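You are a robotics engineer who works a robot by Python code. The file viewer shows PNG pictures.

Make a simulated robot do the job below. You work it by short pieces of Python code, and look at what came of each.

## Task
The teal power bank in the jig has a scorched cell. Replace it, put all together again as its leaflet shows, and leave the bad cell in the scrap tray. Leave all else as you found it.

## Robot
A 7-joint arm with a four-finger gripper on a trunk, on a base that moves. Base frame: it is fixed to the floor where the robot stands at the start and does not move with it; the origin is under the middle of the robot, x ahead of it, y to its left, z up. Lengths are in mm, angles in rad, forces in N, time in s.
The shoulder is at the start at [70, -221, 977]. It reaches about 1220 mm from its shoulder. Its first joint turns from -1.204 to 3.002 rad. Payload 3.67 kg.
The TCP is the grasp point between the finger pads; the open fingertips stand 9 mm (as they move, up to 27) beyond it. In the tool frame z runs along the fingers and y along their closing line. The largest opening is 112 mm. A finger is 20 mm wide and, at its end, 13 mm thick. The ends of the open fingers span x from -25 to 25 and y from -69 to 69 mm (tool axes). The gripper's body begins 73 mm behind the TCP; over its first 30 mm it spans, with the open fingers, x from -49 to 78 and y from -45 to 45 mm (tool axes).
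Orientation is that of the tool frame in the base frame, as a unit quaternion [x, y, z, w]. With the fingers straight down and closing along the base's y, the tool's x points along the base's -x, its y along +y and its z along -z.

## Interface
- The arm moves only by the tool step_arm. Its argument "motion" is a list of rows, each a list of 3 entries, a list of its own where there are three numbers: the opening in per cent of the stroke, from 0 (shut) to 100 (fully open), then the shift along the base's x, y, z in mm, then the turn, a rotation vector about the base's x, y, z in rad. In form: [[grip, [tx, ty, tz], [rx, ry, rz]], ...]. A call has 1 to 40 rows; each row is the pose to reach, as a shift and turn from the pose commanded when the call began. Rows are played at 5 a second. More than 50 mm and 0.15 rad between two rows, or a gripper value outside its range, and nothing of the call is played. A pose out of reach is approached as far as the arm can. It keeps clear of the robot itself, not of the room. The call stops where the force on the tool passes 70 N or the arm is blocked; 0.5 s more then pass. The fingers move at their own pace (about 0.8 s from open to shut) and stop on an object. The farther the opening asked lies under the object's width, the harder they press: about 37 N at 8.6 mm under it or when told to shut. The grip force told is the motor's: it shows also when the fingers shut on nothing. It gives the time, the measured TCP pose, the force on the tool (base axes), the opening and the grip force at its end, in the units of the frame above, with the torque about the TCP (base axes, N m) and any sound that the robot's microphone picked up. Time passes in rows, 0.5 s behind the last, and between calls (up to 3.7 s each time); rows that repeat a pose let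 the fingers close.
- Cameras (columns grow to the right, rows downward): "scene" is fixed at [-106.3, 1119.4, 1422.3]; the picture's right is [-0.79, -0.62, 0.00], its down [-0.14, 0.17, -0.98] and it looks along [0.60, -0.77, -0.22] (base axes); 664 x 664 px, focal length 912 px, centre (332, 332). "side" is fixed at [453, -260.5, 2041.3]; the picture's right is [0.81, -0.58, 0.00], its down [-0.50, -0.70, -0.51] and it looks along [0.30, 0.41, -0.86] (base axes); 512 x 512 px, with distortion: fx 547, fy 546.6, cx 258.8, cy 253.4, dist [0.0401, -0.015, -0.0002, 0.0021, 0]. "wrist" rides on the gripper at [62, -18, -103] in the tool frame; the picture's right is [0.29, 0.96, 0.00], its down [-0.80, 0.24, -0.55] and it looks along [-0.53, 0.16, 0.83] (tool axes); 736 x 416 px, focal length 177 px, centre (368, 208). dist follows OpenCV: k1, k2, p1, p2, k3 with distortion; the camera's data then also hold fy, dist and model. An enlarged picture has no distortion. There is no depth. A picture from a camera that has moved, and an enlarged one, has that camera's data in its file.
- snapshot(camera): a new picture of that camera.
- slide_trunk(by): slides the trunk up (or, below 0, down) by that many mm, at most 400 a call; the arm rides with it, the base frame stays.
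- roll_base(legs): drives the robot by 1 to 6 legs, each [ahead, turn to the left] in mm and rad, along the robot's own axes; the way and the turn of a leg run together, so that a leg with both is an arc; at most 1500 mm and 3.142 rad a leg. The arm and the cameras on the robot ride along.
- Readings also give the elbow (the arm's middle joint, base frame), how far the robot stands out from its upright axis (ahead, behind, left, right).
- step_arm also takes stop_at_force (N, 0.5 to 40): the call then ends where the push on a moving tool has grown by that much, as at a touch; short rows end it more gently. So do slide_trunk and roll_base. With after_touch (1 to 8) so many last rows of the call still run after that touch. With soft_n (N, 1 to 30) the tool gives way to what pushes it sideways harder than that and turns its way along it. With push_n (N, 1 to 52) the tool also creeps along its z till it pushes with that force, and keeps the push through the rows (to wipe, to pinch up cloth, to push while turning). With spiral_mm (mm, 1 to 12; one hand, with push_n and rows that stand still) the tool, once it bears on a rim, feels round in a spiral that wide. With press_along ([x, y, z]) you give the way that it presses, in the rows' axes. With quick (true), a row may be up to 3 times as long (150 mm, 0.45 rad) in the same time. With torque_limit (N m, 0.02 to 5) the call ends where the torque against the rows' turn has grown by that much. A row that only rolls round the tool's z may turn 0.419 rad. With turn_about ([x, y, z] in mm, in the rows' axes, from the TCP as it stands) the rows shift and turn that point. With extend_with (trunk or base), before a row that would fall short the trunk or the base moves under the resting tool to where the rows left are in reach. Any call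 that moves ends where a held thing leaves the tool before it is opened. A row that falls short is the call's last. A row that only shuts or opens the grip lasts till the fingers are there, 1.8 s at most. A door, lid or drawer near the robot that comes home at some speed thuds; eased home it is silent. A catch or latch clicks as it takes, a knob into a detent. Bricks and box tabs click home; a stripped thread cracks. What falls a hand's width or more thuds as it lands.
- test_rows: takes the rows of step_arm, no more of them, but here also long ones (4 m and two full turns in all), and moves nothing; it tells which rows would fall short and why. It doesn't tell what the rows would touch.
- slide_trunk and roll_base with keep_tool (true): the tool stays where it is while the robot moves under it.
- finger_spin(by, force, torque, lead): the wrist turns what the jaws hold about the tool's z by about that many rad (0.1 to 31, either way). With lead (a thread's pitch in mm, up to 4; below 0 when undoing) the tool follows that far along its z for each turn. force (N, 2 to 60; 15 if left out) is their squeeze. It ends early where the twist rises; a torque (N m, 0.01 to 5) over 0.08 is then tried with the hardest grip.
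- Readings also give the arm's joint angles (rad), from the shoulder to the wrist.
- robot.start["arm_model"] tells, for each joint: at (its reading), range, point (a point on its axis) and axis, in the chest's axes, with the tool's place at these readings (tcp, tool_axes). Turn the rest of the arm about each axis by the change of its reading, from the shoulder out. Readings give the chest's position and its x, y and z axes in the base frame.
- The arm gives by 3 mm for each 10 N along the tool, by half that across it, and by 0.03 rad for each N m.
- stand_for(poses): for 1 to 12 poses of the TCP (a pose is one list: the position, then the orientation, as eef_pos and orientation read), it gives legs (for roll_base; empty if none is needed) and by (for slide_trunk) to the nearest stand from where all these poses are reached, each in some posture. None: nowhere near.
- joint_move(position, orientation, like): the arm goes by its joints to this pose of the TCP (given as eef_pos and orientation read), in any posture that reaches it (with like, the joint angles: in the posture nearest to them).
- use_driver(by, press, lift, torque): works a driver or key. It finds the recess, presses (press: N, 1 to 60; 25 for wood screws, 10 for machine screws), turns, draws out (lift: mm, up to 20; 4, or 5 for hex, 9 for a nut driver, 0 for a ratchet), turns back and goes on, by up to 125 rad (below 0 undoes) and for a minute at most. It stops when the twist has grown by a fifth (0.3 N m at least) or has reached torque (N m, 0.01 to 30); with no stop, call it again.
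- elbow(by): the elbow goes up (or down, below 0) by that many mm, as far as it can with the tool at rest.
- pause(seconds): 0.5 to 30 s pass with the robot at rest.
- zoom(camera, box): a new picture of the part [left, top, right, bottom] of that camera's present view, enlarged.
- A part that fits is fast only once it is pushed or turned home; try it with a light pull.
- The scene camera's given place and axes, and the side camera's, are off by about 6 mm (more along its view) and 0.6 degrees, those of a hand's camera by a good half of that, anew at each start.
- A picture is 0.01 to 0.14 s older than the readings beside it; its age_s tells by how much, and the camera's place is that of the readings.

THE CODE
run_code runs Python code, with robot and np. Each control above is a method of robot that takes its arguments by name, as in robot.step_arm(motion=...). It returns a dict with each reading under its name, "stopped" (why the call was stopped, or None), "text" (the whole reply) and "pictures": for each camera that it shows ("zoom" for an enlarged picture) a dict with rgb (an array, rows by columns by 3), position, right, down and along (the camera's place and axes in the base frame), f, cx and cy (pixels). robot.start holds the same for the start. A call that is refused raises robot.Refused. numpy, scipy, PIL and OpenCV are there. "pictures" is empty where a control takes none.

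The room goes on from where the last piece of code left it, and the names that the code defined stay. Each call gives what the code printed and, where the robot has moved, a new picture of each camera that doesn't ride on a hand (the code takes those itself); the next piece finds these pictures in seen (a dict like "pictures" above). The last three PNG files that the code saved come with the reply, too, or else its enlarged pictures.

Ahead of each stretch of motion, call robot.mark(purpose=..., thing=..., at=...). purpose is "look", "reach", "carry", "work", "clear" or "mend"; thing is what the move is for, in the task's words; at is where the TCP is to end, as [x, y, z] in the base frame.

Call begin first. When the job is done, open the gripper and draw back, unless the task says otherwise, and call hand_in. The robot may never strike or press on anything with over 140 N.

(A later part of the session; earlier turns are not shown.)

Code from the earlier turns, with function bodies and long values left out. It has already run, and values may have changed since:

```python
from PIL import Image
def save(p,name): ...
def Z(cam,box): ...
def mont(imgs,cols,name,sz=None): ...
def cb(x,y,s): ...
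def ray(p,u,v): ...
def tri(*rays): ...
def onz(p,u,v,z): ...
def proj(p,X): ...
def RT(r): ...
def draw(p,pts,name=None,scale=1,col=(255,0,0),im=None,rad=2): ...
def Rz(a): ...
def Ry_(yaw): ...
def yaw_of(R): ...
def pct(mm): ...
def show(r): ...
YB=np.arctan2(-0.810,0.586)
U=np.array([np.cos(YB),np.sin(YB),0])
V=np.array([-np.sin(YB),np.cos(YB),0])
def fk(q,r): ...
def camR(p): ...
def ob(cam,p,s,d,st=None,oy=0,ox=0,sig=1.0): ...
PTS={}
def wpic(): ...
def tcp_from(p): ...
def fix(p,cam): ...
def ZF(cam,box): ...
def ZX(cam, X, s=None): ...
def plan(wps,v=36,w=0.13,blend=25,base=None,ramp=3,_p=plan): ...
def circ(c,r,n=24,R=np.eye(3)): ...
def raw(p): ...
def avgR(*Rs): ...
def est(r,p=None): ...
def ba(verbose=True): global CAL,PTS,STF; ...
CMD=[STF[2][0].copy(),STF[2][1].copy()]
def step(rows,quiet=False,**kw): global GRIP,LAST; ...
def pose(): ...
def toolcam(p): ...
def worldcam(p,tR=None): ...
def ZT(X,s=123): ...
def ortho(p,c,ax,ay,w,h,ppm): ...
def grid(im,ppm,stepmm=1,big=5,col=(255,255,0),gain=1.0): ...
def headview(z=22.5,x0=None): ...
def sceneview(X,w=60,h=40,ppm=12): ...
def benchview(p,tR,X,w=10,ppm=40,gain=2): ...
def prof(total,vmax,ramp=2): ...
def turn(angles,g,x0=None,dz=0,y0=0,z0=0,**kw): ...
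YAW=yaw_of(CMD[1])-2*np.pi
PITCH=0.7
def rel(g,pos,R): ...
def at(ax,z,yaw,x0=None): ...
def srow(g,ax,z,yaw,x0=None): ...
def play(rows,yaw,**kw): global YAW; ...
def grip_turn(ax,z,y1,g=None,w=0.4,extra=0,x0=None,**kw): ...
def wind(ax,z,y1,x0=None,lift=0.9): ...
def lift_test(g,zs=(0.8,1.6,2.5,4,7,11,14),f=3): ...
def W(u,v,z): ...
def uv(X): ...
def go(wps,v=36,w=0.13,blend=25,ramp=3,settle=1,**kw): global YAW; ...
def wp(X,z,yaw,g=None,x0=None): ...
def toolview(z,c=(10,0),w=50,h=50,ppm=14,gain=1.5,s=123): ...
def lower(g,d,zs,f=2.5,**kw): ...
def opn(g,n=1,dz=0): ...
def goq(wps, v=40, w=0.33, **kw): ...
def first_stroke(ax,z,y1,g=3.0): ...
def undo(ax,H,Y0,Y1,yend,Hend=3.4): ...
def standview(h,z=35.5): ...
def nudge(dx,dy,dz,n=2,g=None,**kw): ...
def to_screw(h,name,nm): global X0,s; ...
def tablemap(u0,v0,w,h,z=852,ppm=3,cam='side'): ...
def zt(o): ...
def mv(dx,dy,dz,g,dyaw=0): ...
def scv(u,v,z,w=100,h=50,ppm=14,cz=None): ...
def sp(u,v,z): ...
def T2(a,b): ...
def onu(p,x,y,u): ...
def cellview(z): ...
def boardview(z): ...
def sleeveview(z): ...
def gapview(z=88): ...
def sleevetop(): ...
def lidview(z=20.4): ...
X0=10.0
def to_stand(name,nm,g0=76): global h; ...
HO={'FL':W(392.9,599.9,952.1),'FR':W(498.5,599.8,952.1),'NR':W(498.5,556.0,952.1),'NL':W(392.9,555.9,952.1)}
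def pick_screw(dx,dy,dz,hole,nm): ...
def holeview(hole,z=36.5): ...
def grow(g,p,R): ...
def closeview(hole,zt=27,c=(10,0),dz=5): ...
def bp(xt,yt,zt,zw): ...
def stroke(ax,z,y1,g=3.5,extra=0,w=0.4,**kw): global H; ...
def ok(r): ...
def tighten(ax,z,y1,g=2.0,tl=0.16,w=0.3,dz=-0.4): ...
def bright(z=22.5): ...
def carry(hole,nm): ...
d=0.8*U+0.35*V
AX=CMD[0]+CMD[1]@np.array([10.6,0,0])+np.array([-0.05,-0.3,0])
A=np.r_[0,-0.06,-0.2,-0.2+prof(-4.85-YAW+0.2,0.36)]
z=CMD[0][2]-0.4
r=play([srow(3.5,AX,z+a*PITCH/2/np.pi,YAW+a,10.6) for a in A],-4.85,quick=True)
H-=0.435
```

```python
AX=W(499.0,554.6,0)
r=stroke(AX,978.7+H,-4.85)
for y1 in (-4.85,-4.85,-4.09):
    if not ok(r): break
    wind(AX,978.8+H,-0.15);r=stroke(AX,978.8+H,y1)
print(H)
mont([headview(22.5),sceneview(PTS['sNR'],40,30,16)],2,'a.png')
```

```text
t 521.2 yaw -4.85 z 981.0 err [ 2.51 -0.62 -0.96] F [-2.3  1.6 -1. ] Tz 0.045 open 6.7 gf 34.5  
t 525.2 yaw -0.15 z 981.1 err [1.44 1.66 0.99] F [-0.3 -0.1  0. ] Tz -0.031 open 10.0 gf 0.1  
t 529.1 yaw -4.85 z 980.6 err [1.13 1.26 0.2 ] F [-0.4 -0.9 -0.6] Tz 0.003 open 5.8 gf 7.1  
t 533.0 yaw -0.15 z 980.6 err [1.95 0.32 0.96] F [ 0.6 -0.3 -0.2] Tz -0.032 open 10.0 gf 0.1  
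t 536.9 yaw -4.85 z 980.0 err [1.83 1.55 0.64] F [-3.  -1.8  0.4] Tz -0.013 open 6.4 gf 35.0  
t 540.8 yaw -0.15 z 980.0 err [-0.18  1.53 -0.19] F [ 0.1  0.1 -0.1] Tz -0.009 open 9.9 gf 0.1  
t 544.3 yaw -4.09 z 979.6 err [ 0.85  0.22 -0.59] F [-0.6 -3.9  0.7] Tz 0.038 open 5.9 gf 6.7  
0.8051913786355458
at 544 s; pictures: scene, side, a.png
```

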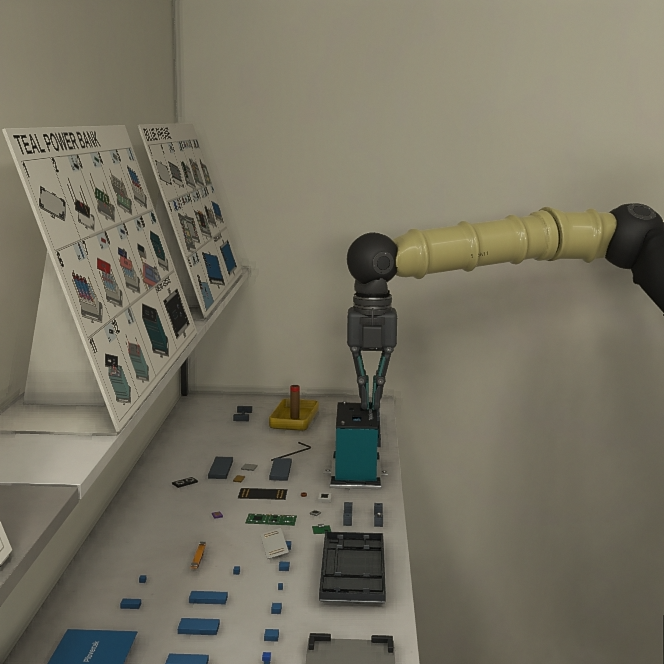

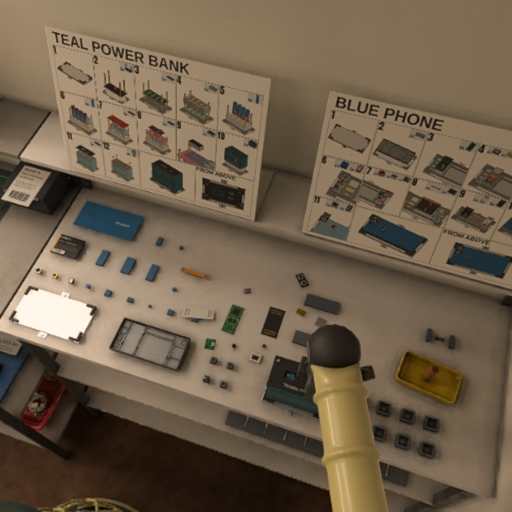

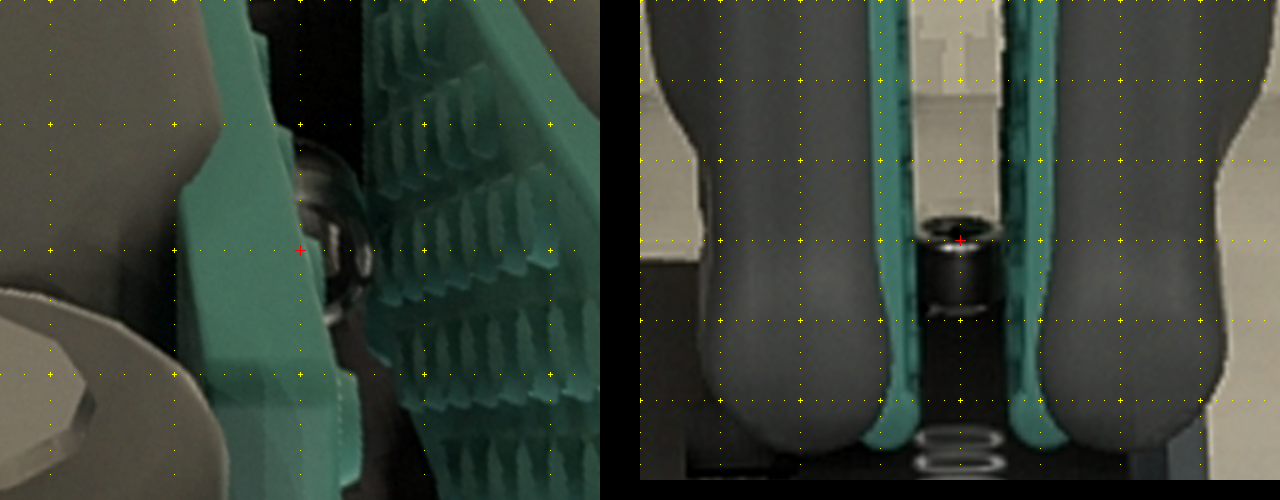

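```python
AX=W(499.2,554.3,0)
wind(AX,979.5,-0.15);r=stroke(AX,979.5,-4.85)
if ok(r):
    wind(AX,979.0,-0.15)
    i0=bright()
    r=tighten(AX,978.9,-4.09,g=1.0,tl=0.2,dz=-0.3)
    i1=bright()
    mont([i0,i1,sceneview(PTS['sNR'],40,30,16)],3,'a.png')
```

```text
t 547.5 yaw -0.15 z 979.5 err [ 0.95  0.68 -0.63] F [-0.4  0.3 -0.8] Tz 0.002 open 9.8 gf 0.1  
t 551.4 yaw -4.85 z 979.0 err [ 0.64 -0.87 -0.58] F [ 0.5  1.7 -0.4] Tz 0.057 open 5.6 gf 6.6  
t 555.2 yaw -0.15 z 979.0 err [2.05 0.98 0.32] F [ 0.   0.7 -0.7] Tz 0.017 open 10.2 gf 0.0  
t 556.0 yaw -0.15 z 978.9 err [ 2.04 -0.15  0.33] F [-1.  -1.8  0.5] Tz 0.011 open 6.9 gf 36.2  
t 560.0 yaw -4.09 z 978.6 err [1.7  0.32 0.63] F [-1.1 -0.8  0.4] Tz 0.074 open 6.3 gf 36.9
at 560 s; pictures: scene, side, a.png
```

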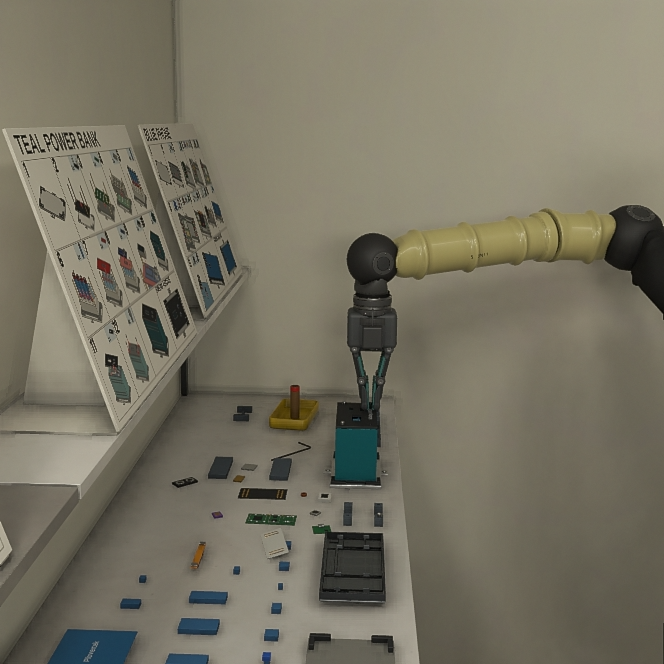

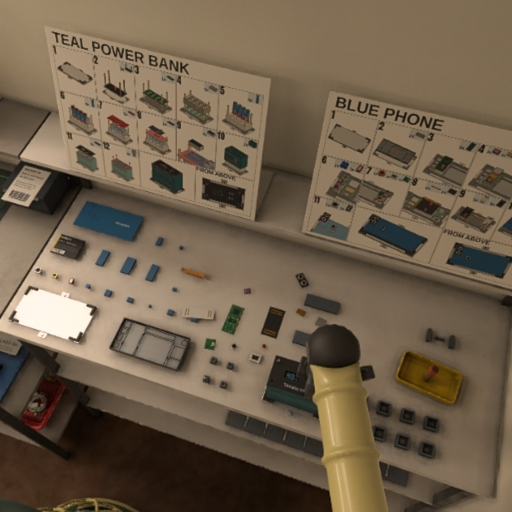

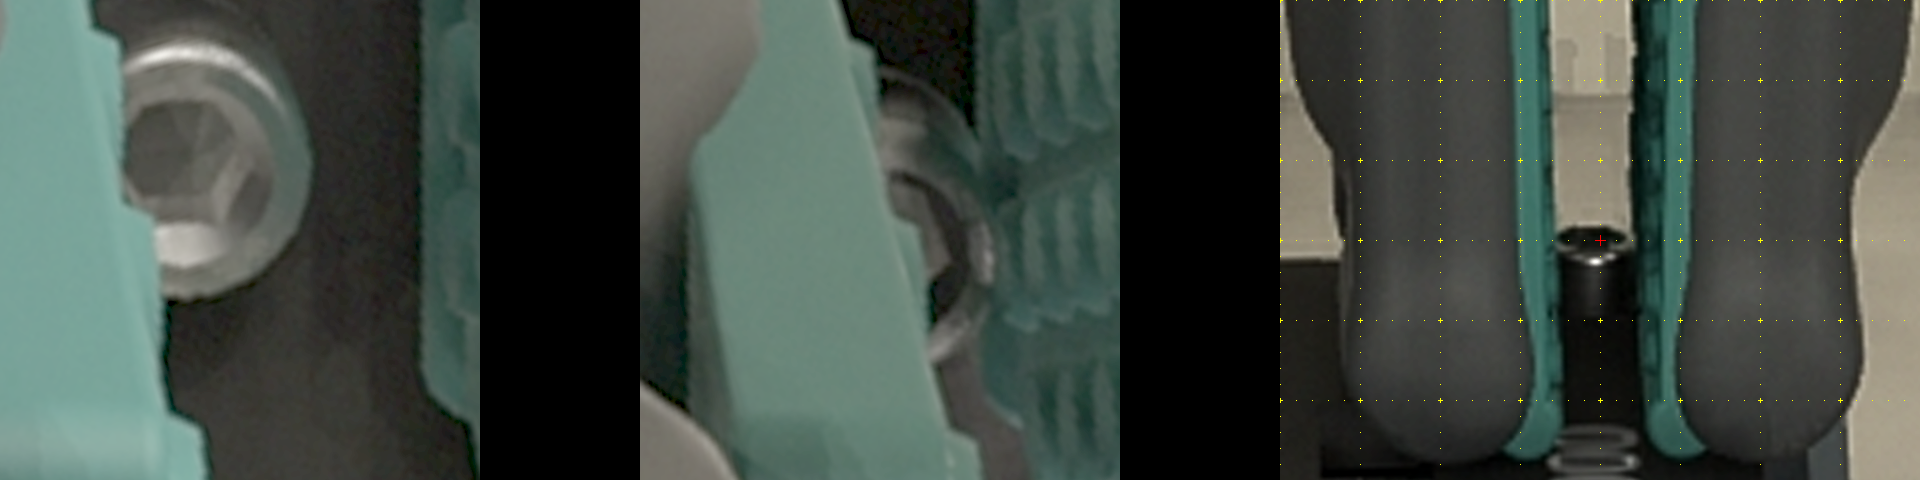

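```python
robot.mark(purpose='clear',thing='near right lid screw',at=(CMD[0]+[0,0,20]).tolist())
play([mv(0,0,0.3,14),mv(0,0,1.3,14)],YAW)
to_stand('hNL','last lid screw',g0=14)
Image.fromarray(tablemap(445,578,140,90,952.1,9)).save('a.png')
```

```text
t 560.8 yaw -4.09 z 979.9 err [ 2.   -0.36  0.58] F [-0.6  0.3  0. ] Tz -0.027 open 13.8 gf 0.0  
t 564.8 yaw -0.94 z 893.5 err [ 1.06 -0.43  1.21] F [ 0.4  0.3 -0.4] Tz 0.015 open 14.4 gf 0.1
at 565 s; pictures: scene, side, b.png, a.png
```

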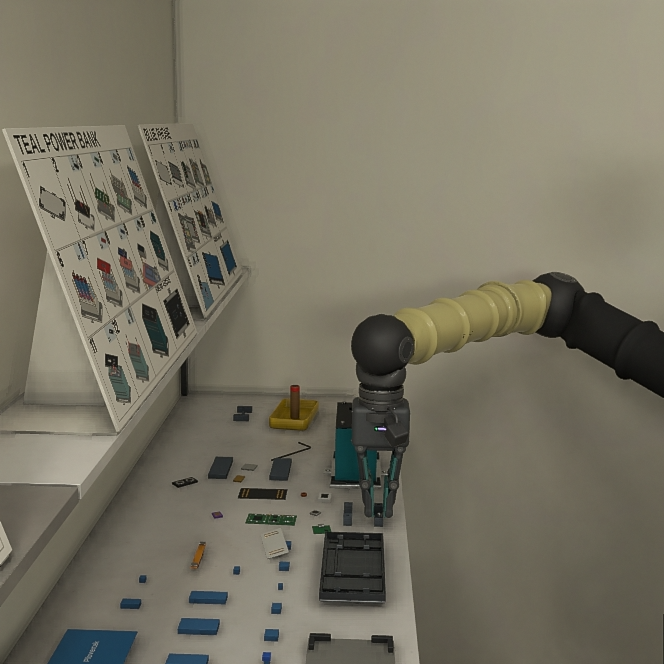

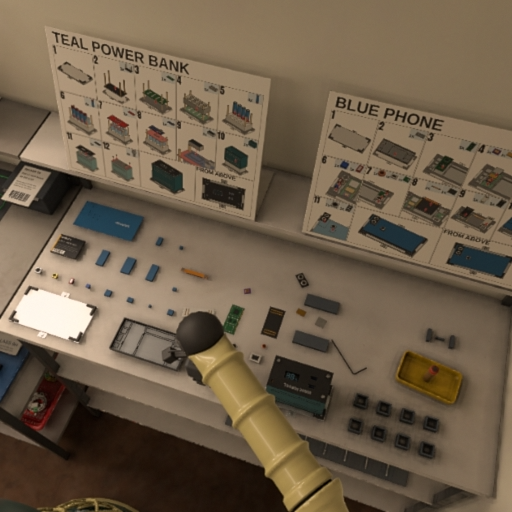

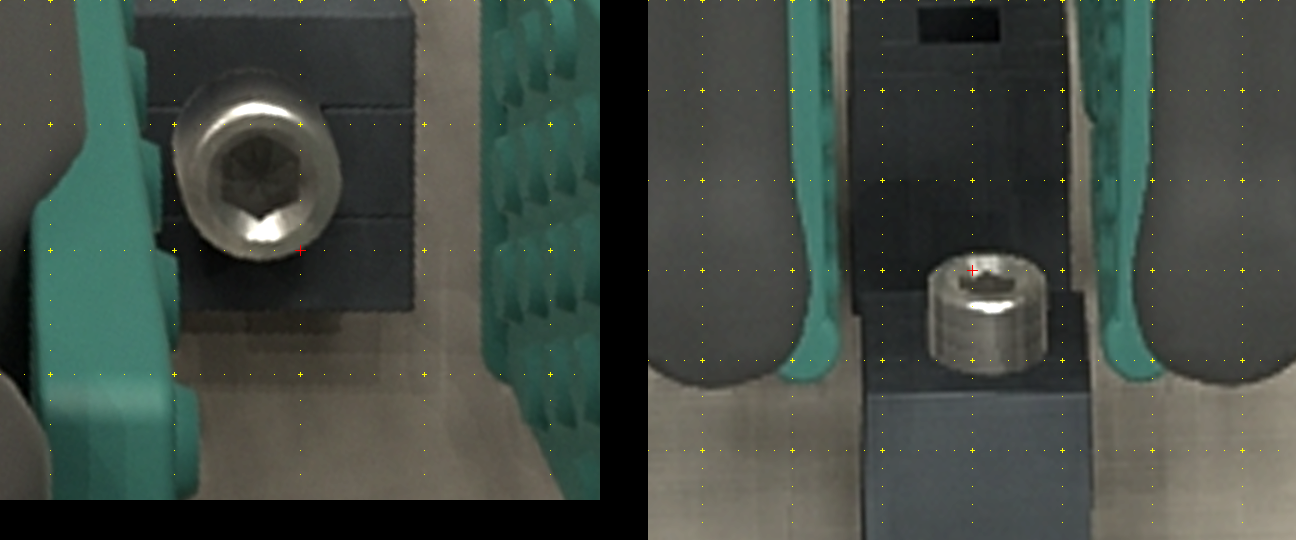

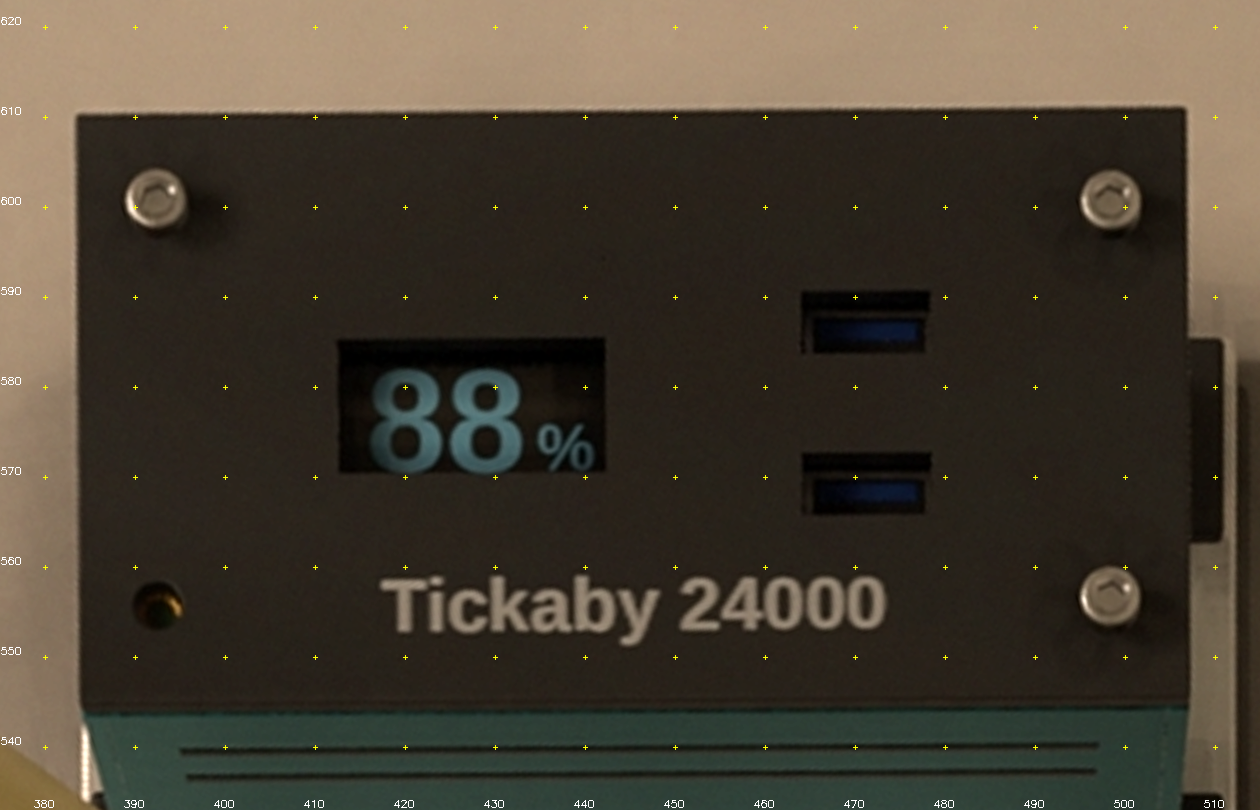

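```python
HO['NL']=W(392.5,555.6,952.1)
r=play([mv(2.4,-1.2,-1.8,10),mv(2.4,-1.2,-2.7,9),mv(2.4,-1.2,-2.7,9)],YAW)
mont([headview(22.7),sceneview(PTS['hNL']+[0,0,4],36,30,18)],2,'b.png')
```

```text
t 565.5 yaw -0.94 z 890.8 err [ 0.98 -0.31  0.61] F [ 0.9  0.2 -0.2] Tz -0.012 open 8.9 gf 0.0
at 566 s; pictures: scene, side, b.png
```

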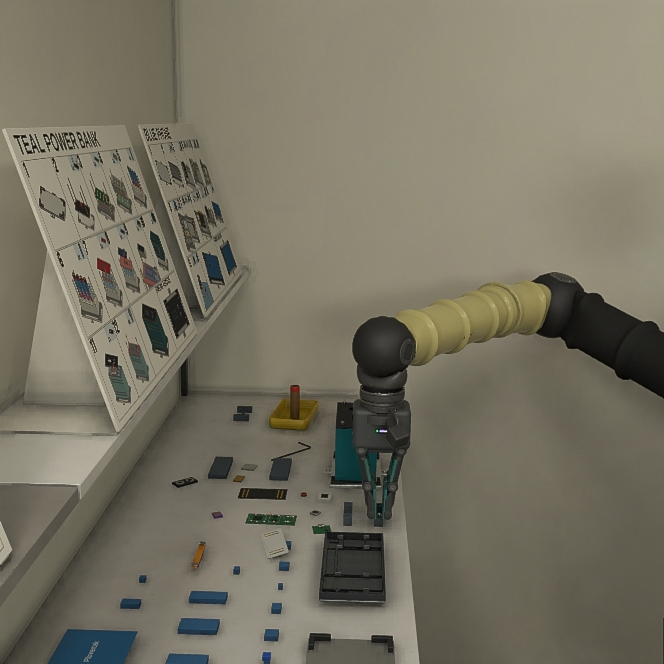

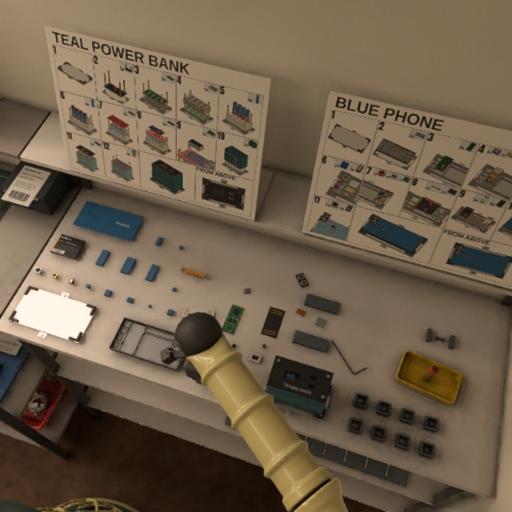

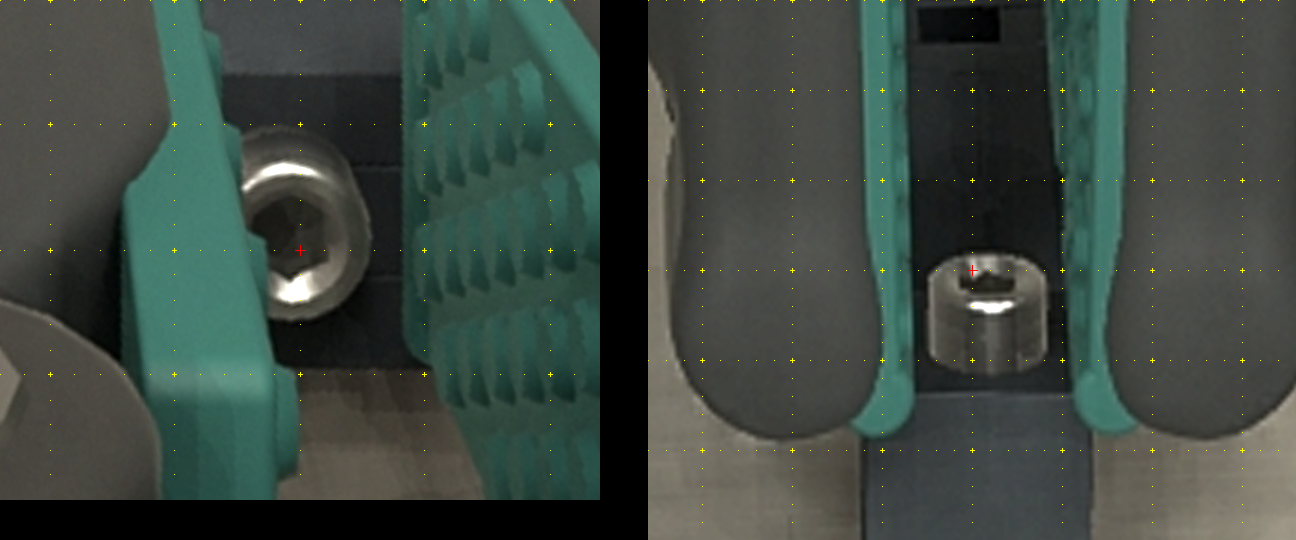

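```python
r=play([mv(0,0,-0.9,9),mv(0,0,-0.9,3.5),mv(0,0,-0.9,3.5),mv(0,0,-0.9,3.5)],YAW)
mont([headview(22.7),sceneview(PTS['hNL']+[0,0,4],36,30,18)],2,'b.png')
if r['opening']>5 and np.hypot(*r['contact_force'][:2])<2.2: carry('NL','last lid screw')
```

```text
t 566.6 yaw -0.94 z 889.9 err [ 0.51 -0.21  0.47] F [-0.2 -0.4 -0.2] Tz -0.014 open 6.2 gf 6.7  
t 569.1 yaw -0.94 z 988.5 err [0.63 0.53 1.23] F [ 1.2  0.2 -0.2] Tz 0.021 open 6.2 gf 7.0
at 569 s; pictures: scene, side, b.png, a.png
```

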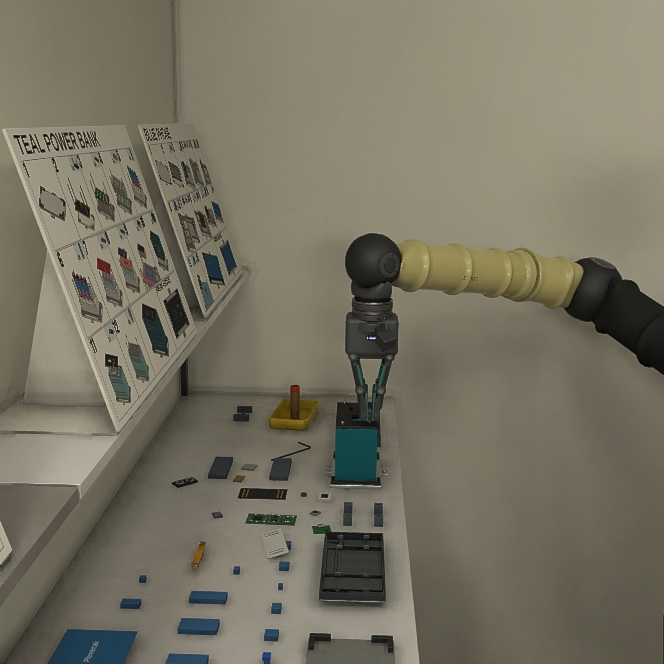

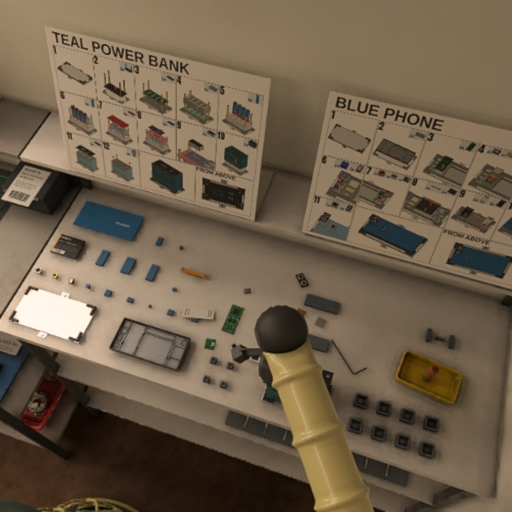

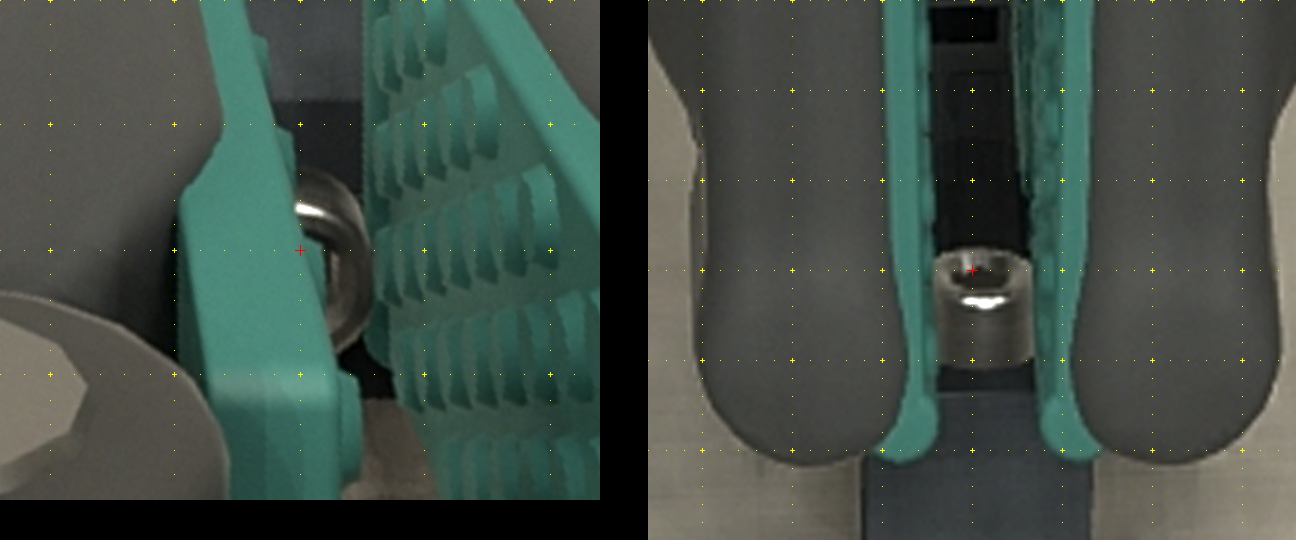

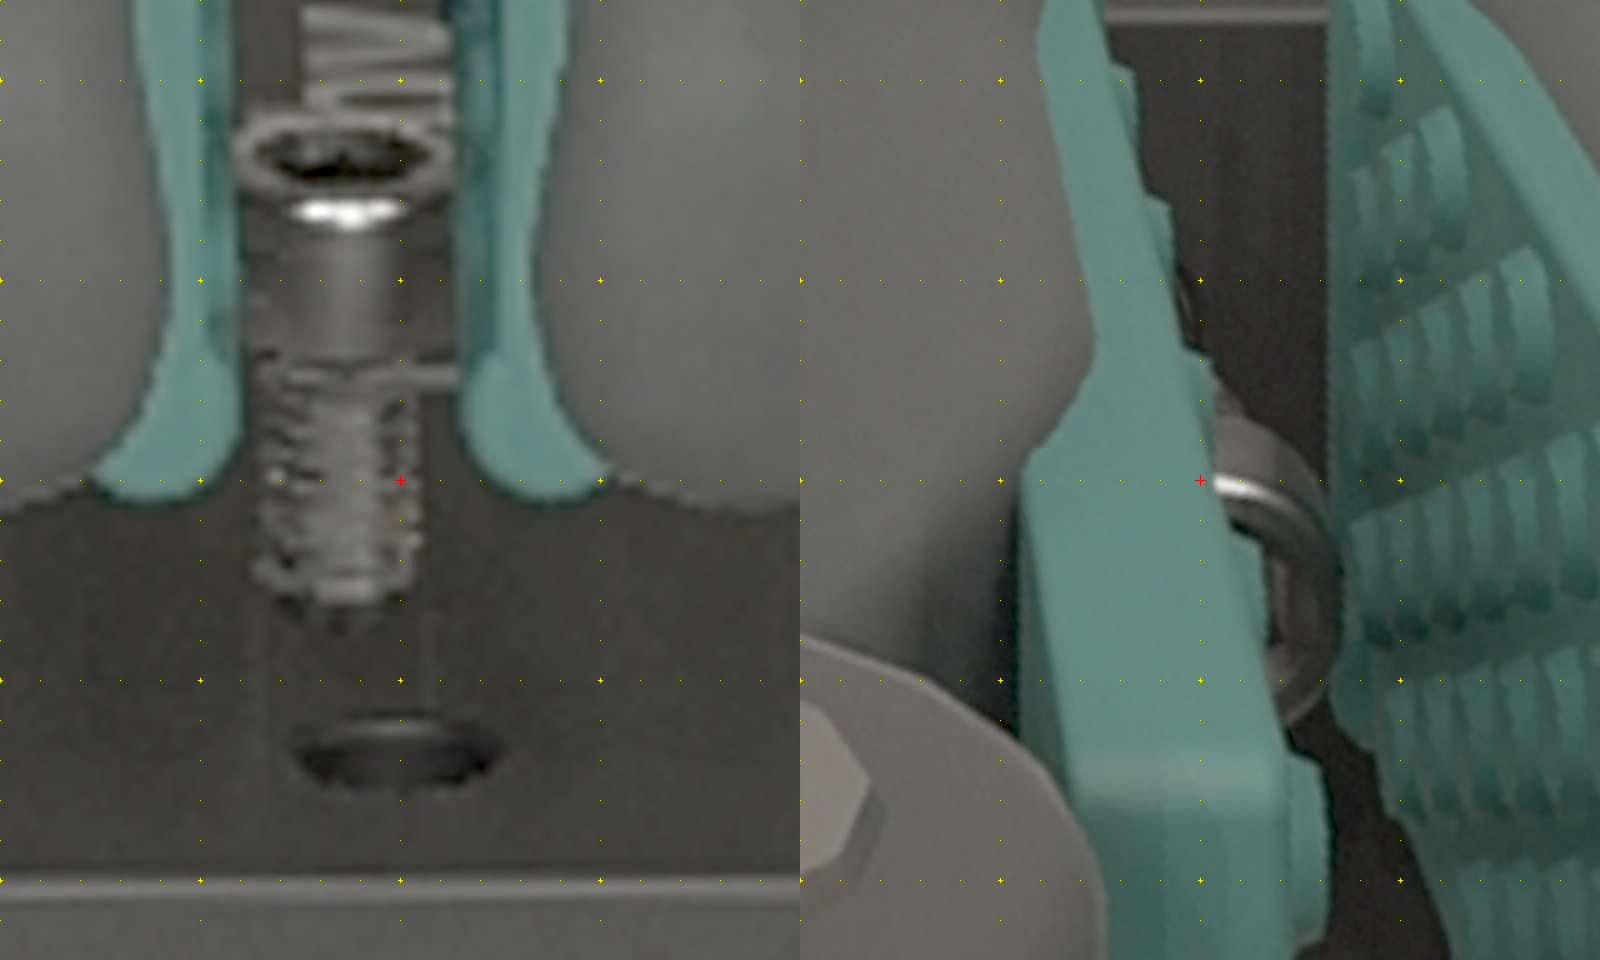

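```python
d=-0.8*U-1.6*V
r=lower(3.5,d,(0.8,1.9,3.0,3.9,4.8,5.7,6.5,7.1,7.6),f=2.5)
closeview('NL')
```

```text
t 571.7 yaw -0.94 z 982.6 err [0. 0. 0.] F [-1.3  0.7  0.5] Tz 0.024 open 6.2 gf 6.8 stopped in row 9: the force on the tool changed by as much as was asked; the commanded pose now lies on the row's line, as far along as the tool got ["stopped in row 9: the force on the tool changed by as much as was asked; the commanded pose now lies on the row's line, as far along as the tool got"]
at 572 s; pictures: scene, side, a.png
```

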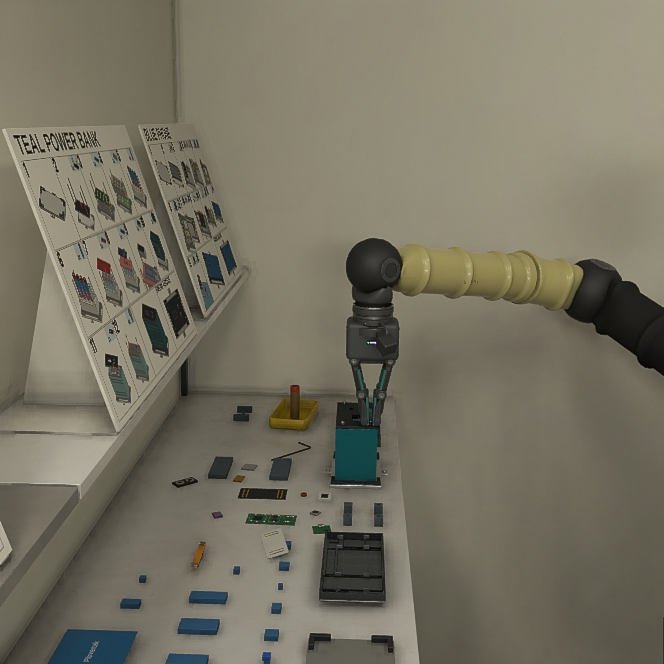

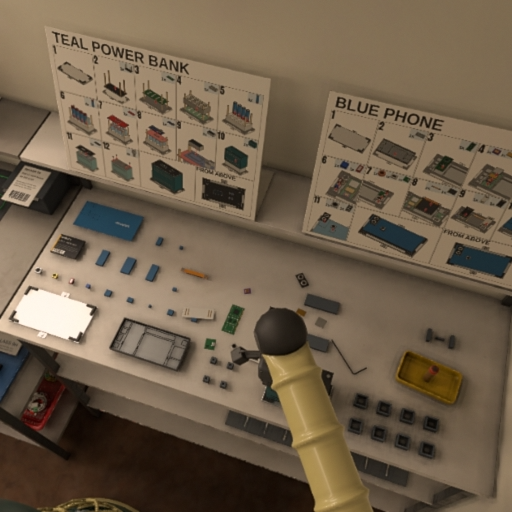

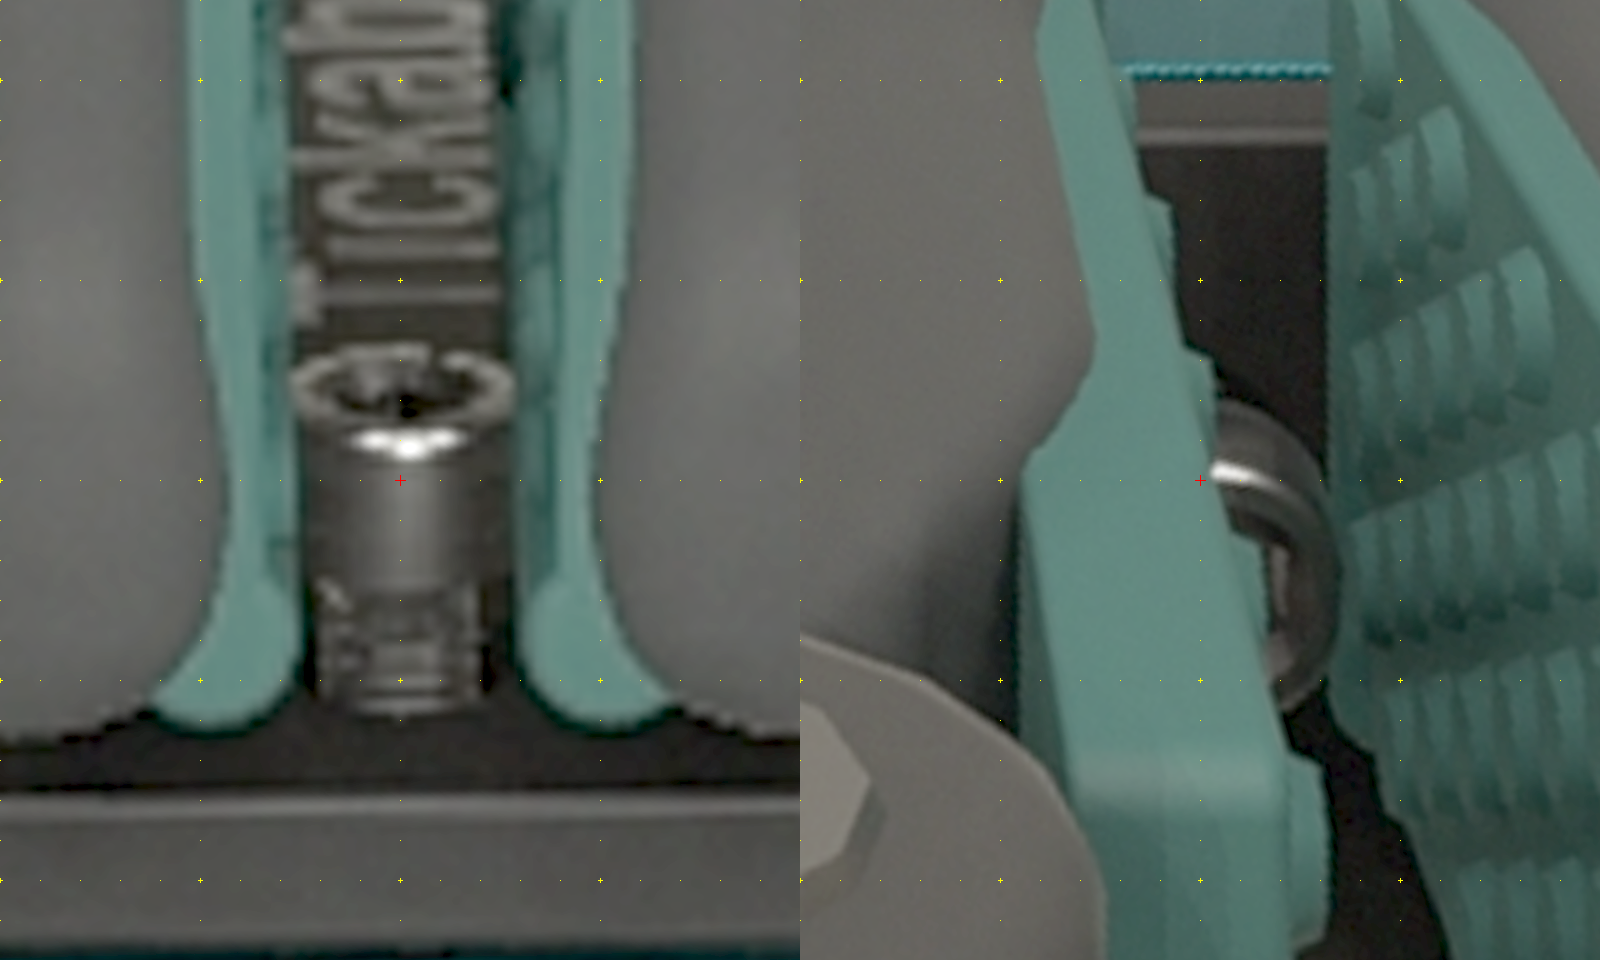

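```python
AX=CMD[0]+CMD[1]@np.array([9.2,0,0])+np.array([-0.15,0.1,0]);print(uv(AX));H=3.4
robot.mark(purpose='work',thing='near left lid screw',at=at(AX,978.8,-4.09)[0].tolist())
A=np.r_[0,-0.06,-0.2,-0.2+prof(-4.85-YAW+0.2,0.36)];z=CMD[0][2]-0.5
r=play([srow(3.5,AX,z+a*PITCH/2/np.pi,YAW+a,9.2) for a in A],-4.85,quick=True);H-=0.435
if ok(r):
    wind(AX,978.6+H,-0.15)
    mont([headview(22.5),sceneview(PTS['sNL'],40,30,16)],2,'a.png')
```

```text
[392.48 555.27 982.57]
t 575.2 yaw -4.85 z 981.6 err [-0.04 -0.28 -1.1 ] F [ 1.2 -4.   1.9] Tz 0.033 open 6.2 gf 7.0  
t 579.6 yaw -0.15 z 981.6 err [-0.73  0.01 -2.56] F [ 1.3  0.3 -0.4] Tz 0.005 open 10.0 gf 0.0
at 580 s; pictures: scene, side, a.png
```

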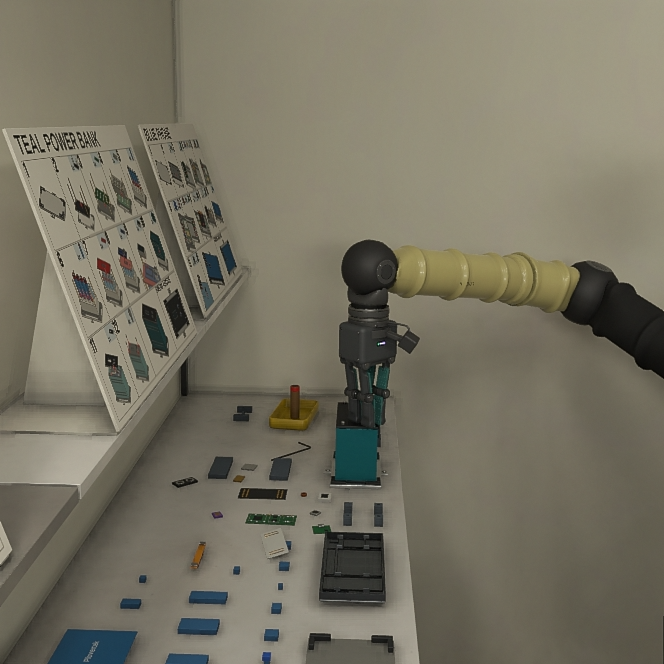

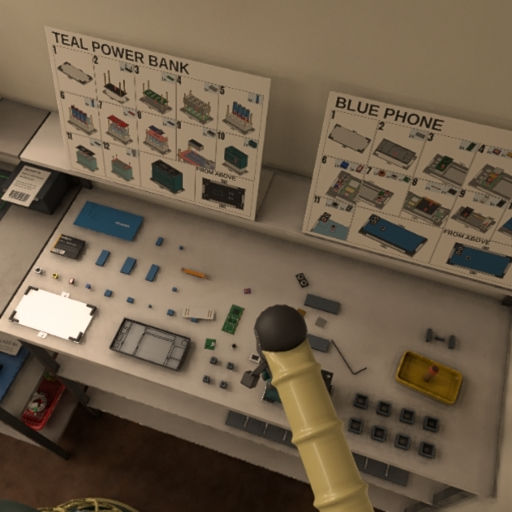

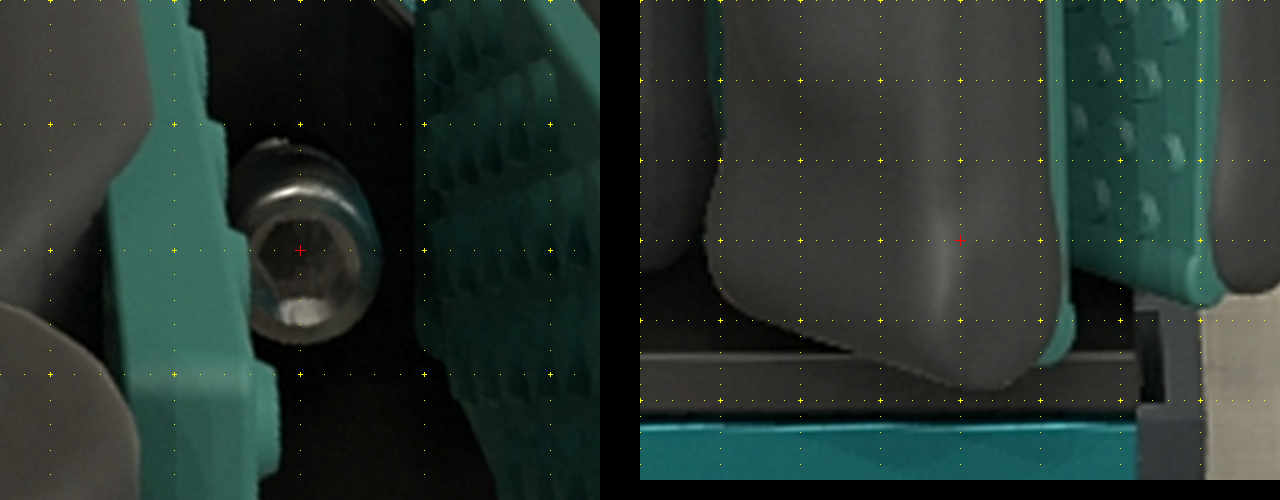

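```python
AX=W(392.9,555.2,0)
r=stroke(AX,979.0+H,-4.85)
for y1 in (-4.85,-4.85,-4.09):
    if not ok(r): break
    wind(AX,979.0+H,-0.15);r=stroke(AX,979.0+H,y1)
print(H)
mont([headview(22.5),sceneview(PTS['sNL'],40,30,16)],2,'a.png')
```

```text
t 583.2 yaw -4.85 z 981.4 err [ 0.26 -1.12 -1.68] F [ 2.9 -3.6 -0.2] Tz 0.036 open 6.9 gf 34.6  
t 587.2 yaw -0.15 z 981.4 err [ 0.39 -0.95 -1.02] F [ 0.7 -0.1 -0.1] Tz -0.010 open 10.1 gf 0.1  
t 591.1 yaw -4.85 z 980.9 err [ 0.3  -0.23 -1.33] F [-2.   2.   1.1] Tz 0.003 open 6.2 gf 7.0  
t 595.0 yaw -0.15 z 980.9 err [-0.11 -0.05  0.07] F [-0.2  0.5 -0.3] Tz -0.035 open 9.9 gf 0.1  
t 598.8 yaw -4.85 z 980.4 err [-0.65 -0.4  -0.08] F [-1.5 -3.5  1.5] Tz -0.020 open 6.6 gf 34.9  
t 603.1 yaw -0.15 z 980.4 err [ 0.48 -0.09 -1.89] F [-0.1  0.   0.4] Tz 0.020 open 10.0 gf 0.1  
t 606.6 yaw -4.09 z 980.0 err [ 0.42  0.18 -1.11] F [0.  1.2 1.3] Tz 0.003 open 6.0 gf 6.7  
0.9551913786355457
at 607 s; pictures: scene, side, a.png
```

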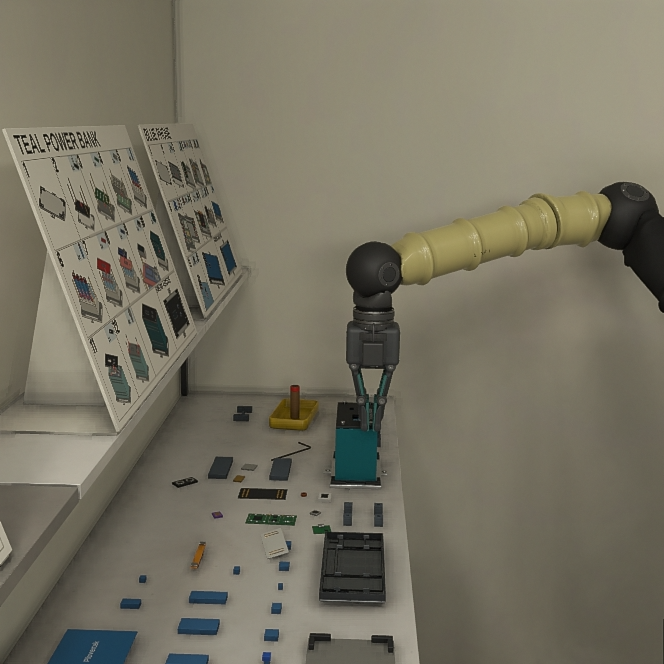

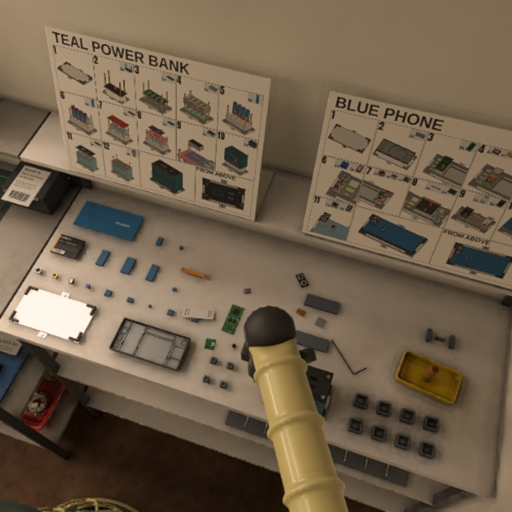

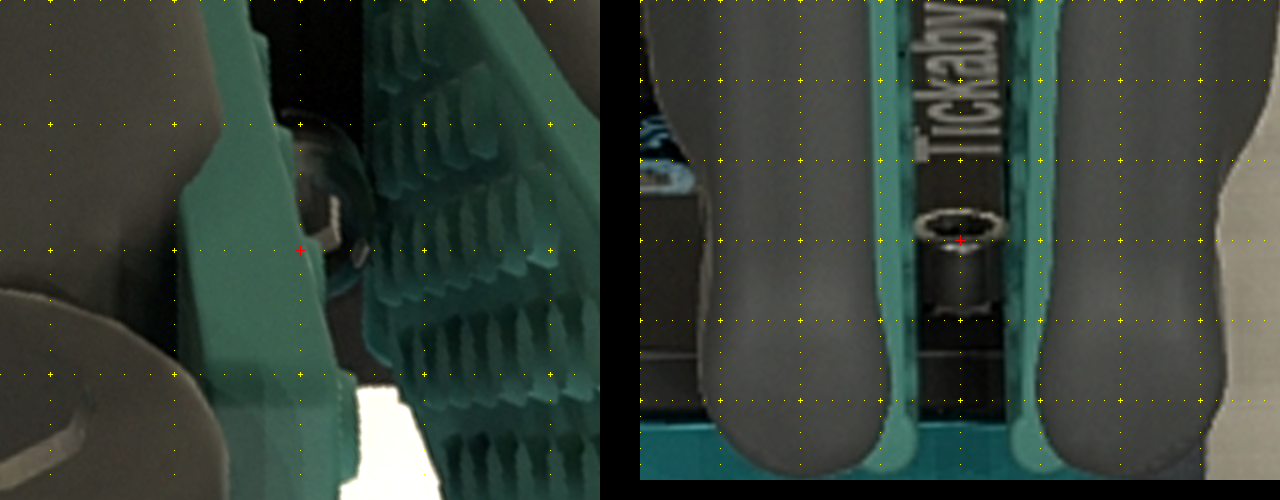

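```python
A=prof(-0.76,0.4)
r=play([srow(3.5,AX,980.0+a*PITCH/2/np.pi,YAW+a) for a in A],-4.85,quick=True)
wind(AX,979.8,-0.15);r=stroke(AX,979.8,-4.85)
if ok(r):
    wind(AX,979.4,-0.15)
    i0=bright()
    r=tighten(AX,979.3,-4.09,g=1.0,tl=0.2,dz=-0.4)
    i1=bright()
    mont([i0,i1,sceneview(PTS['sNL'],40,30,16)],3,'a.png')
```

```text
t 607.9 yaw -4.85 z 979.9 err [ 1.06 -0.89 -0.27] F [-0.9  3.   0.5] Tz 0.003 open 6.0 gf 7.2  
t 611.8 yaw -0.15 z 979.8 err [ 0.85  0.79 -1.17] F [ 0.2 -0.2 -0.4] Tz -0.002 open 10.2 gf 0.1  
t 615.7 yaw -4.85 z 979.3 err [ 0.83 -0.07 -1.02] F [-1.4  1.   0. ] Tz 0.005 open 6.7 gf 34.3  
t 619.8 yaw -0.15 z 979.4 err [ 0.16 -0.85  0.69] F [-0.5  0.6  0. ] Tz 0.015 open 10.0 gf 0.0  
t 620.6 yaw -0.15 z 979.3 err [-0.22 -0.93  0.41] F [ 2.1 -1.9  1.9] Tz -0.026 open 5.9 gf 35.9  
t 624.9 yaw -4.09 z 978.9 err [-0.25 -0.24  0.01] F [0.3 3.5 3.8] Tz 0.097 open 6.6 gf 37.0
at 625 s; pictures: scene, side, a.png
```

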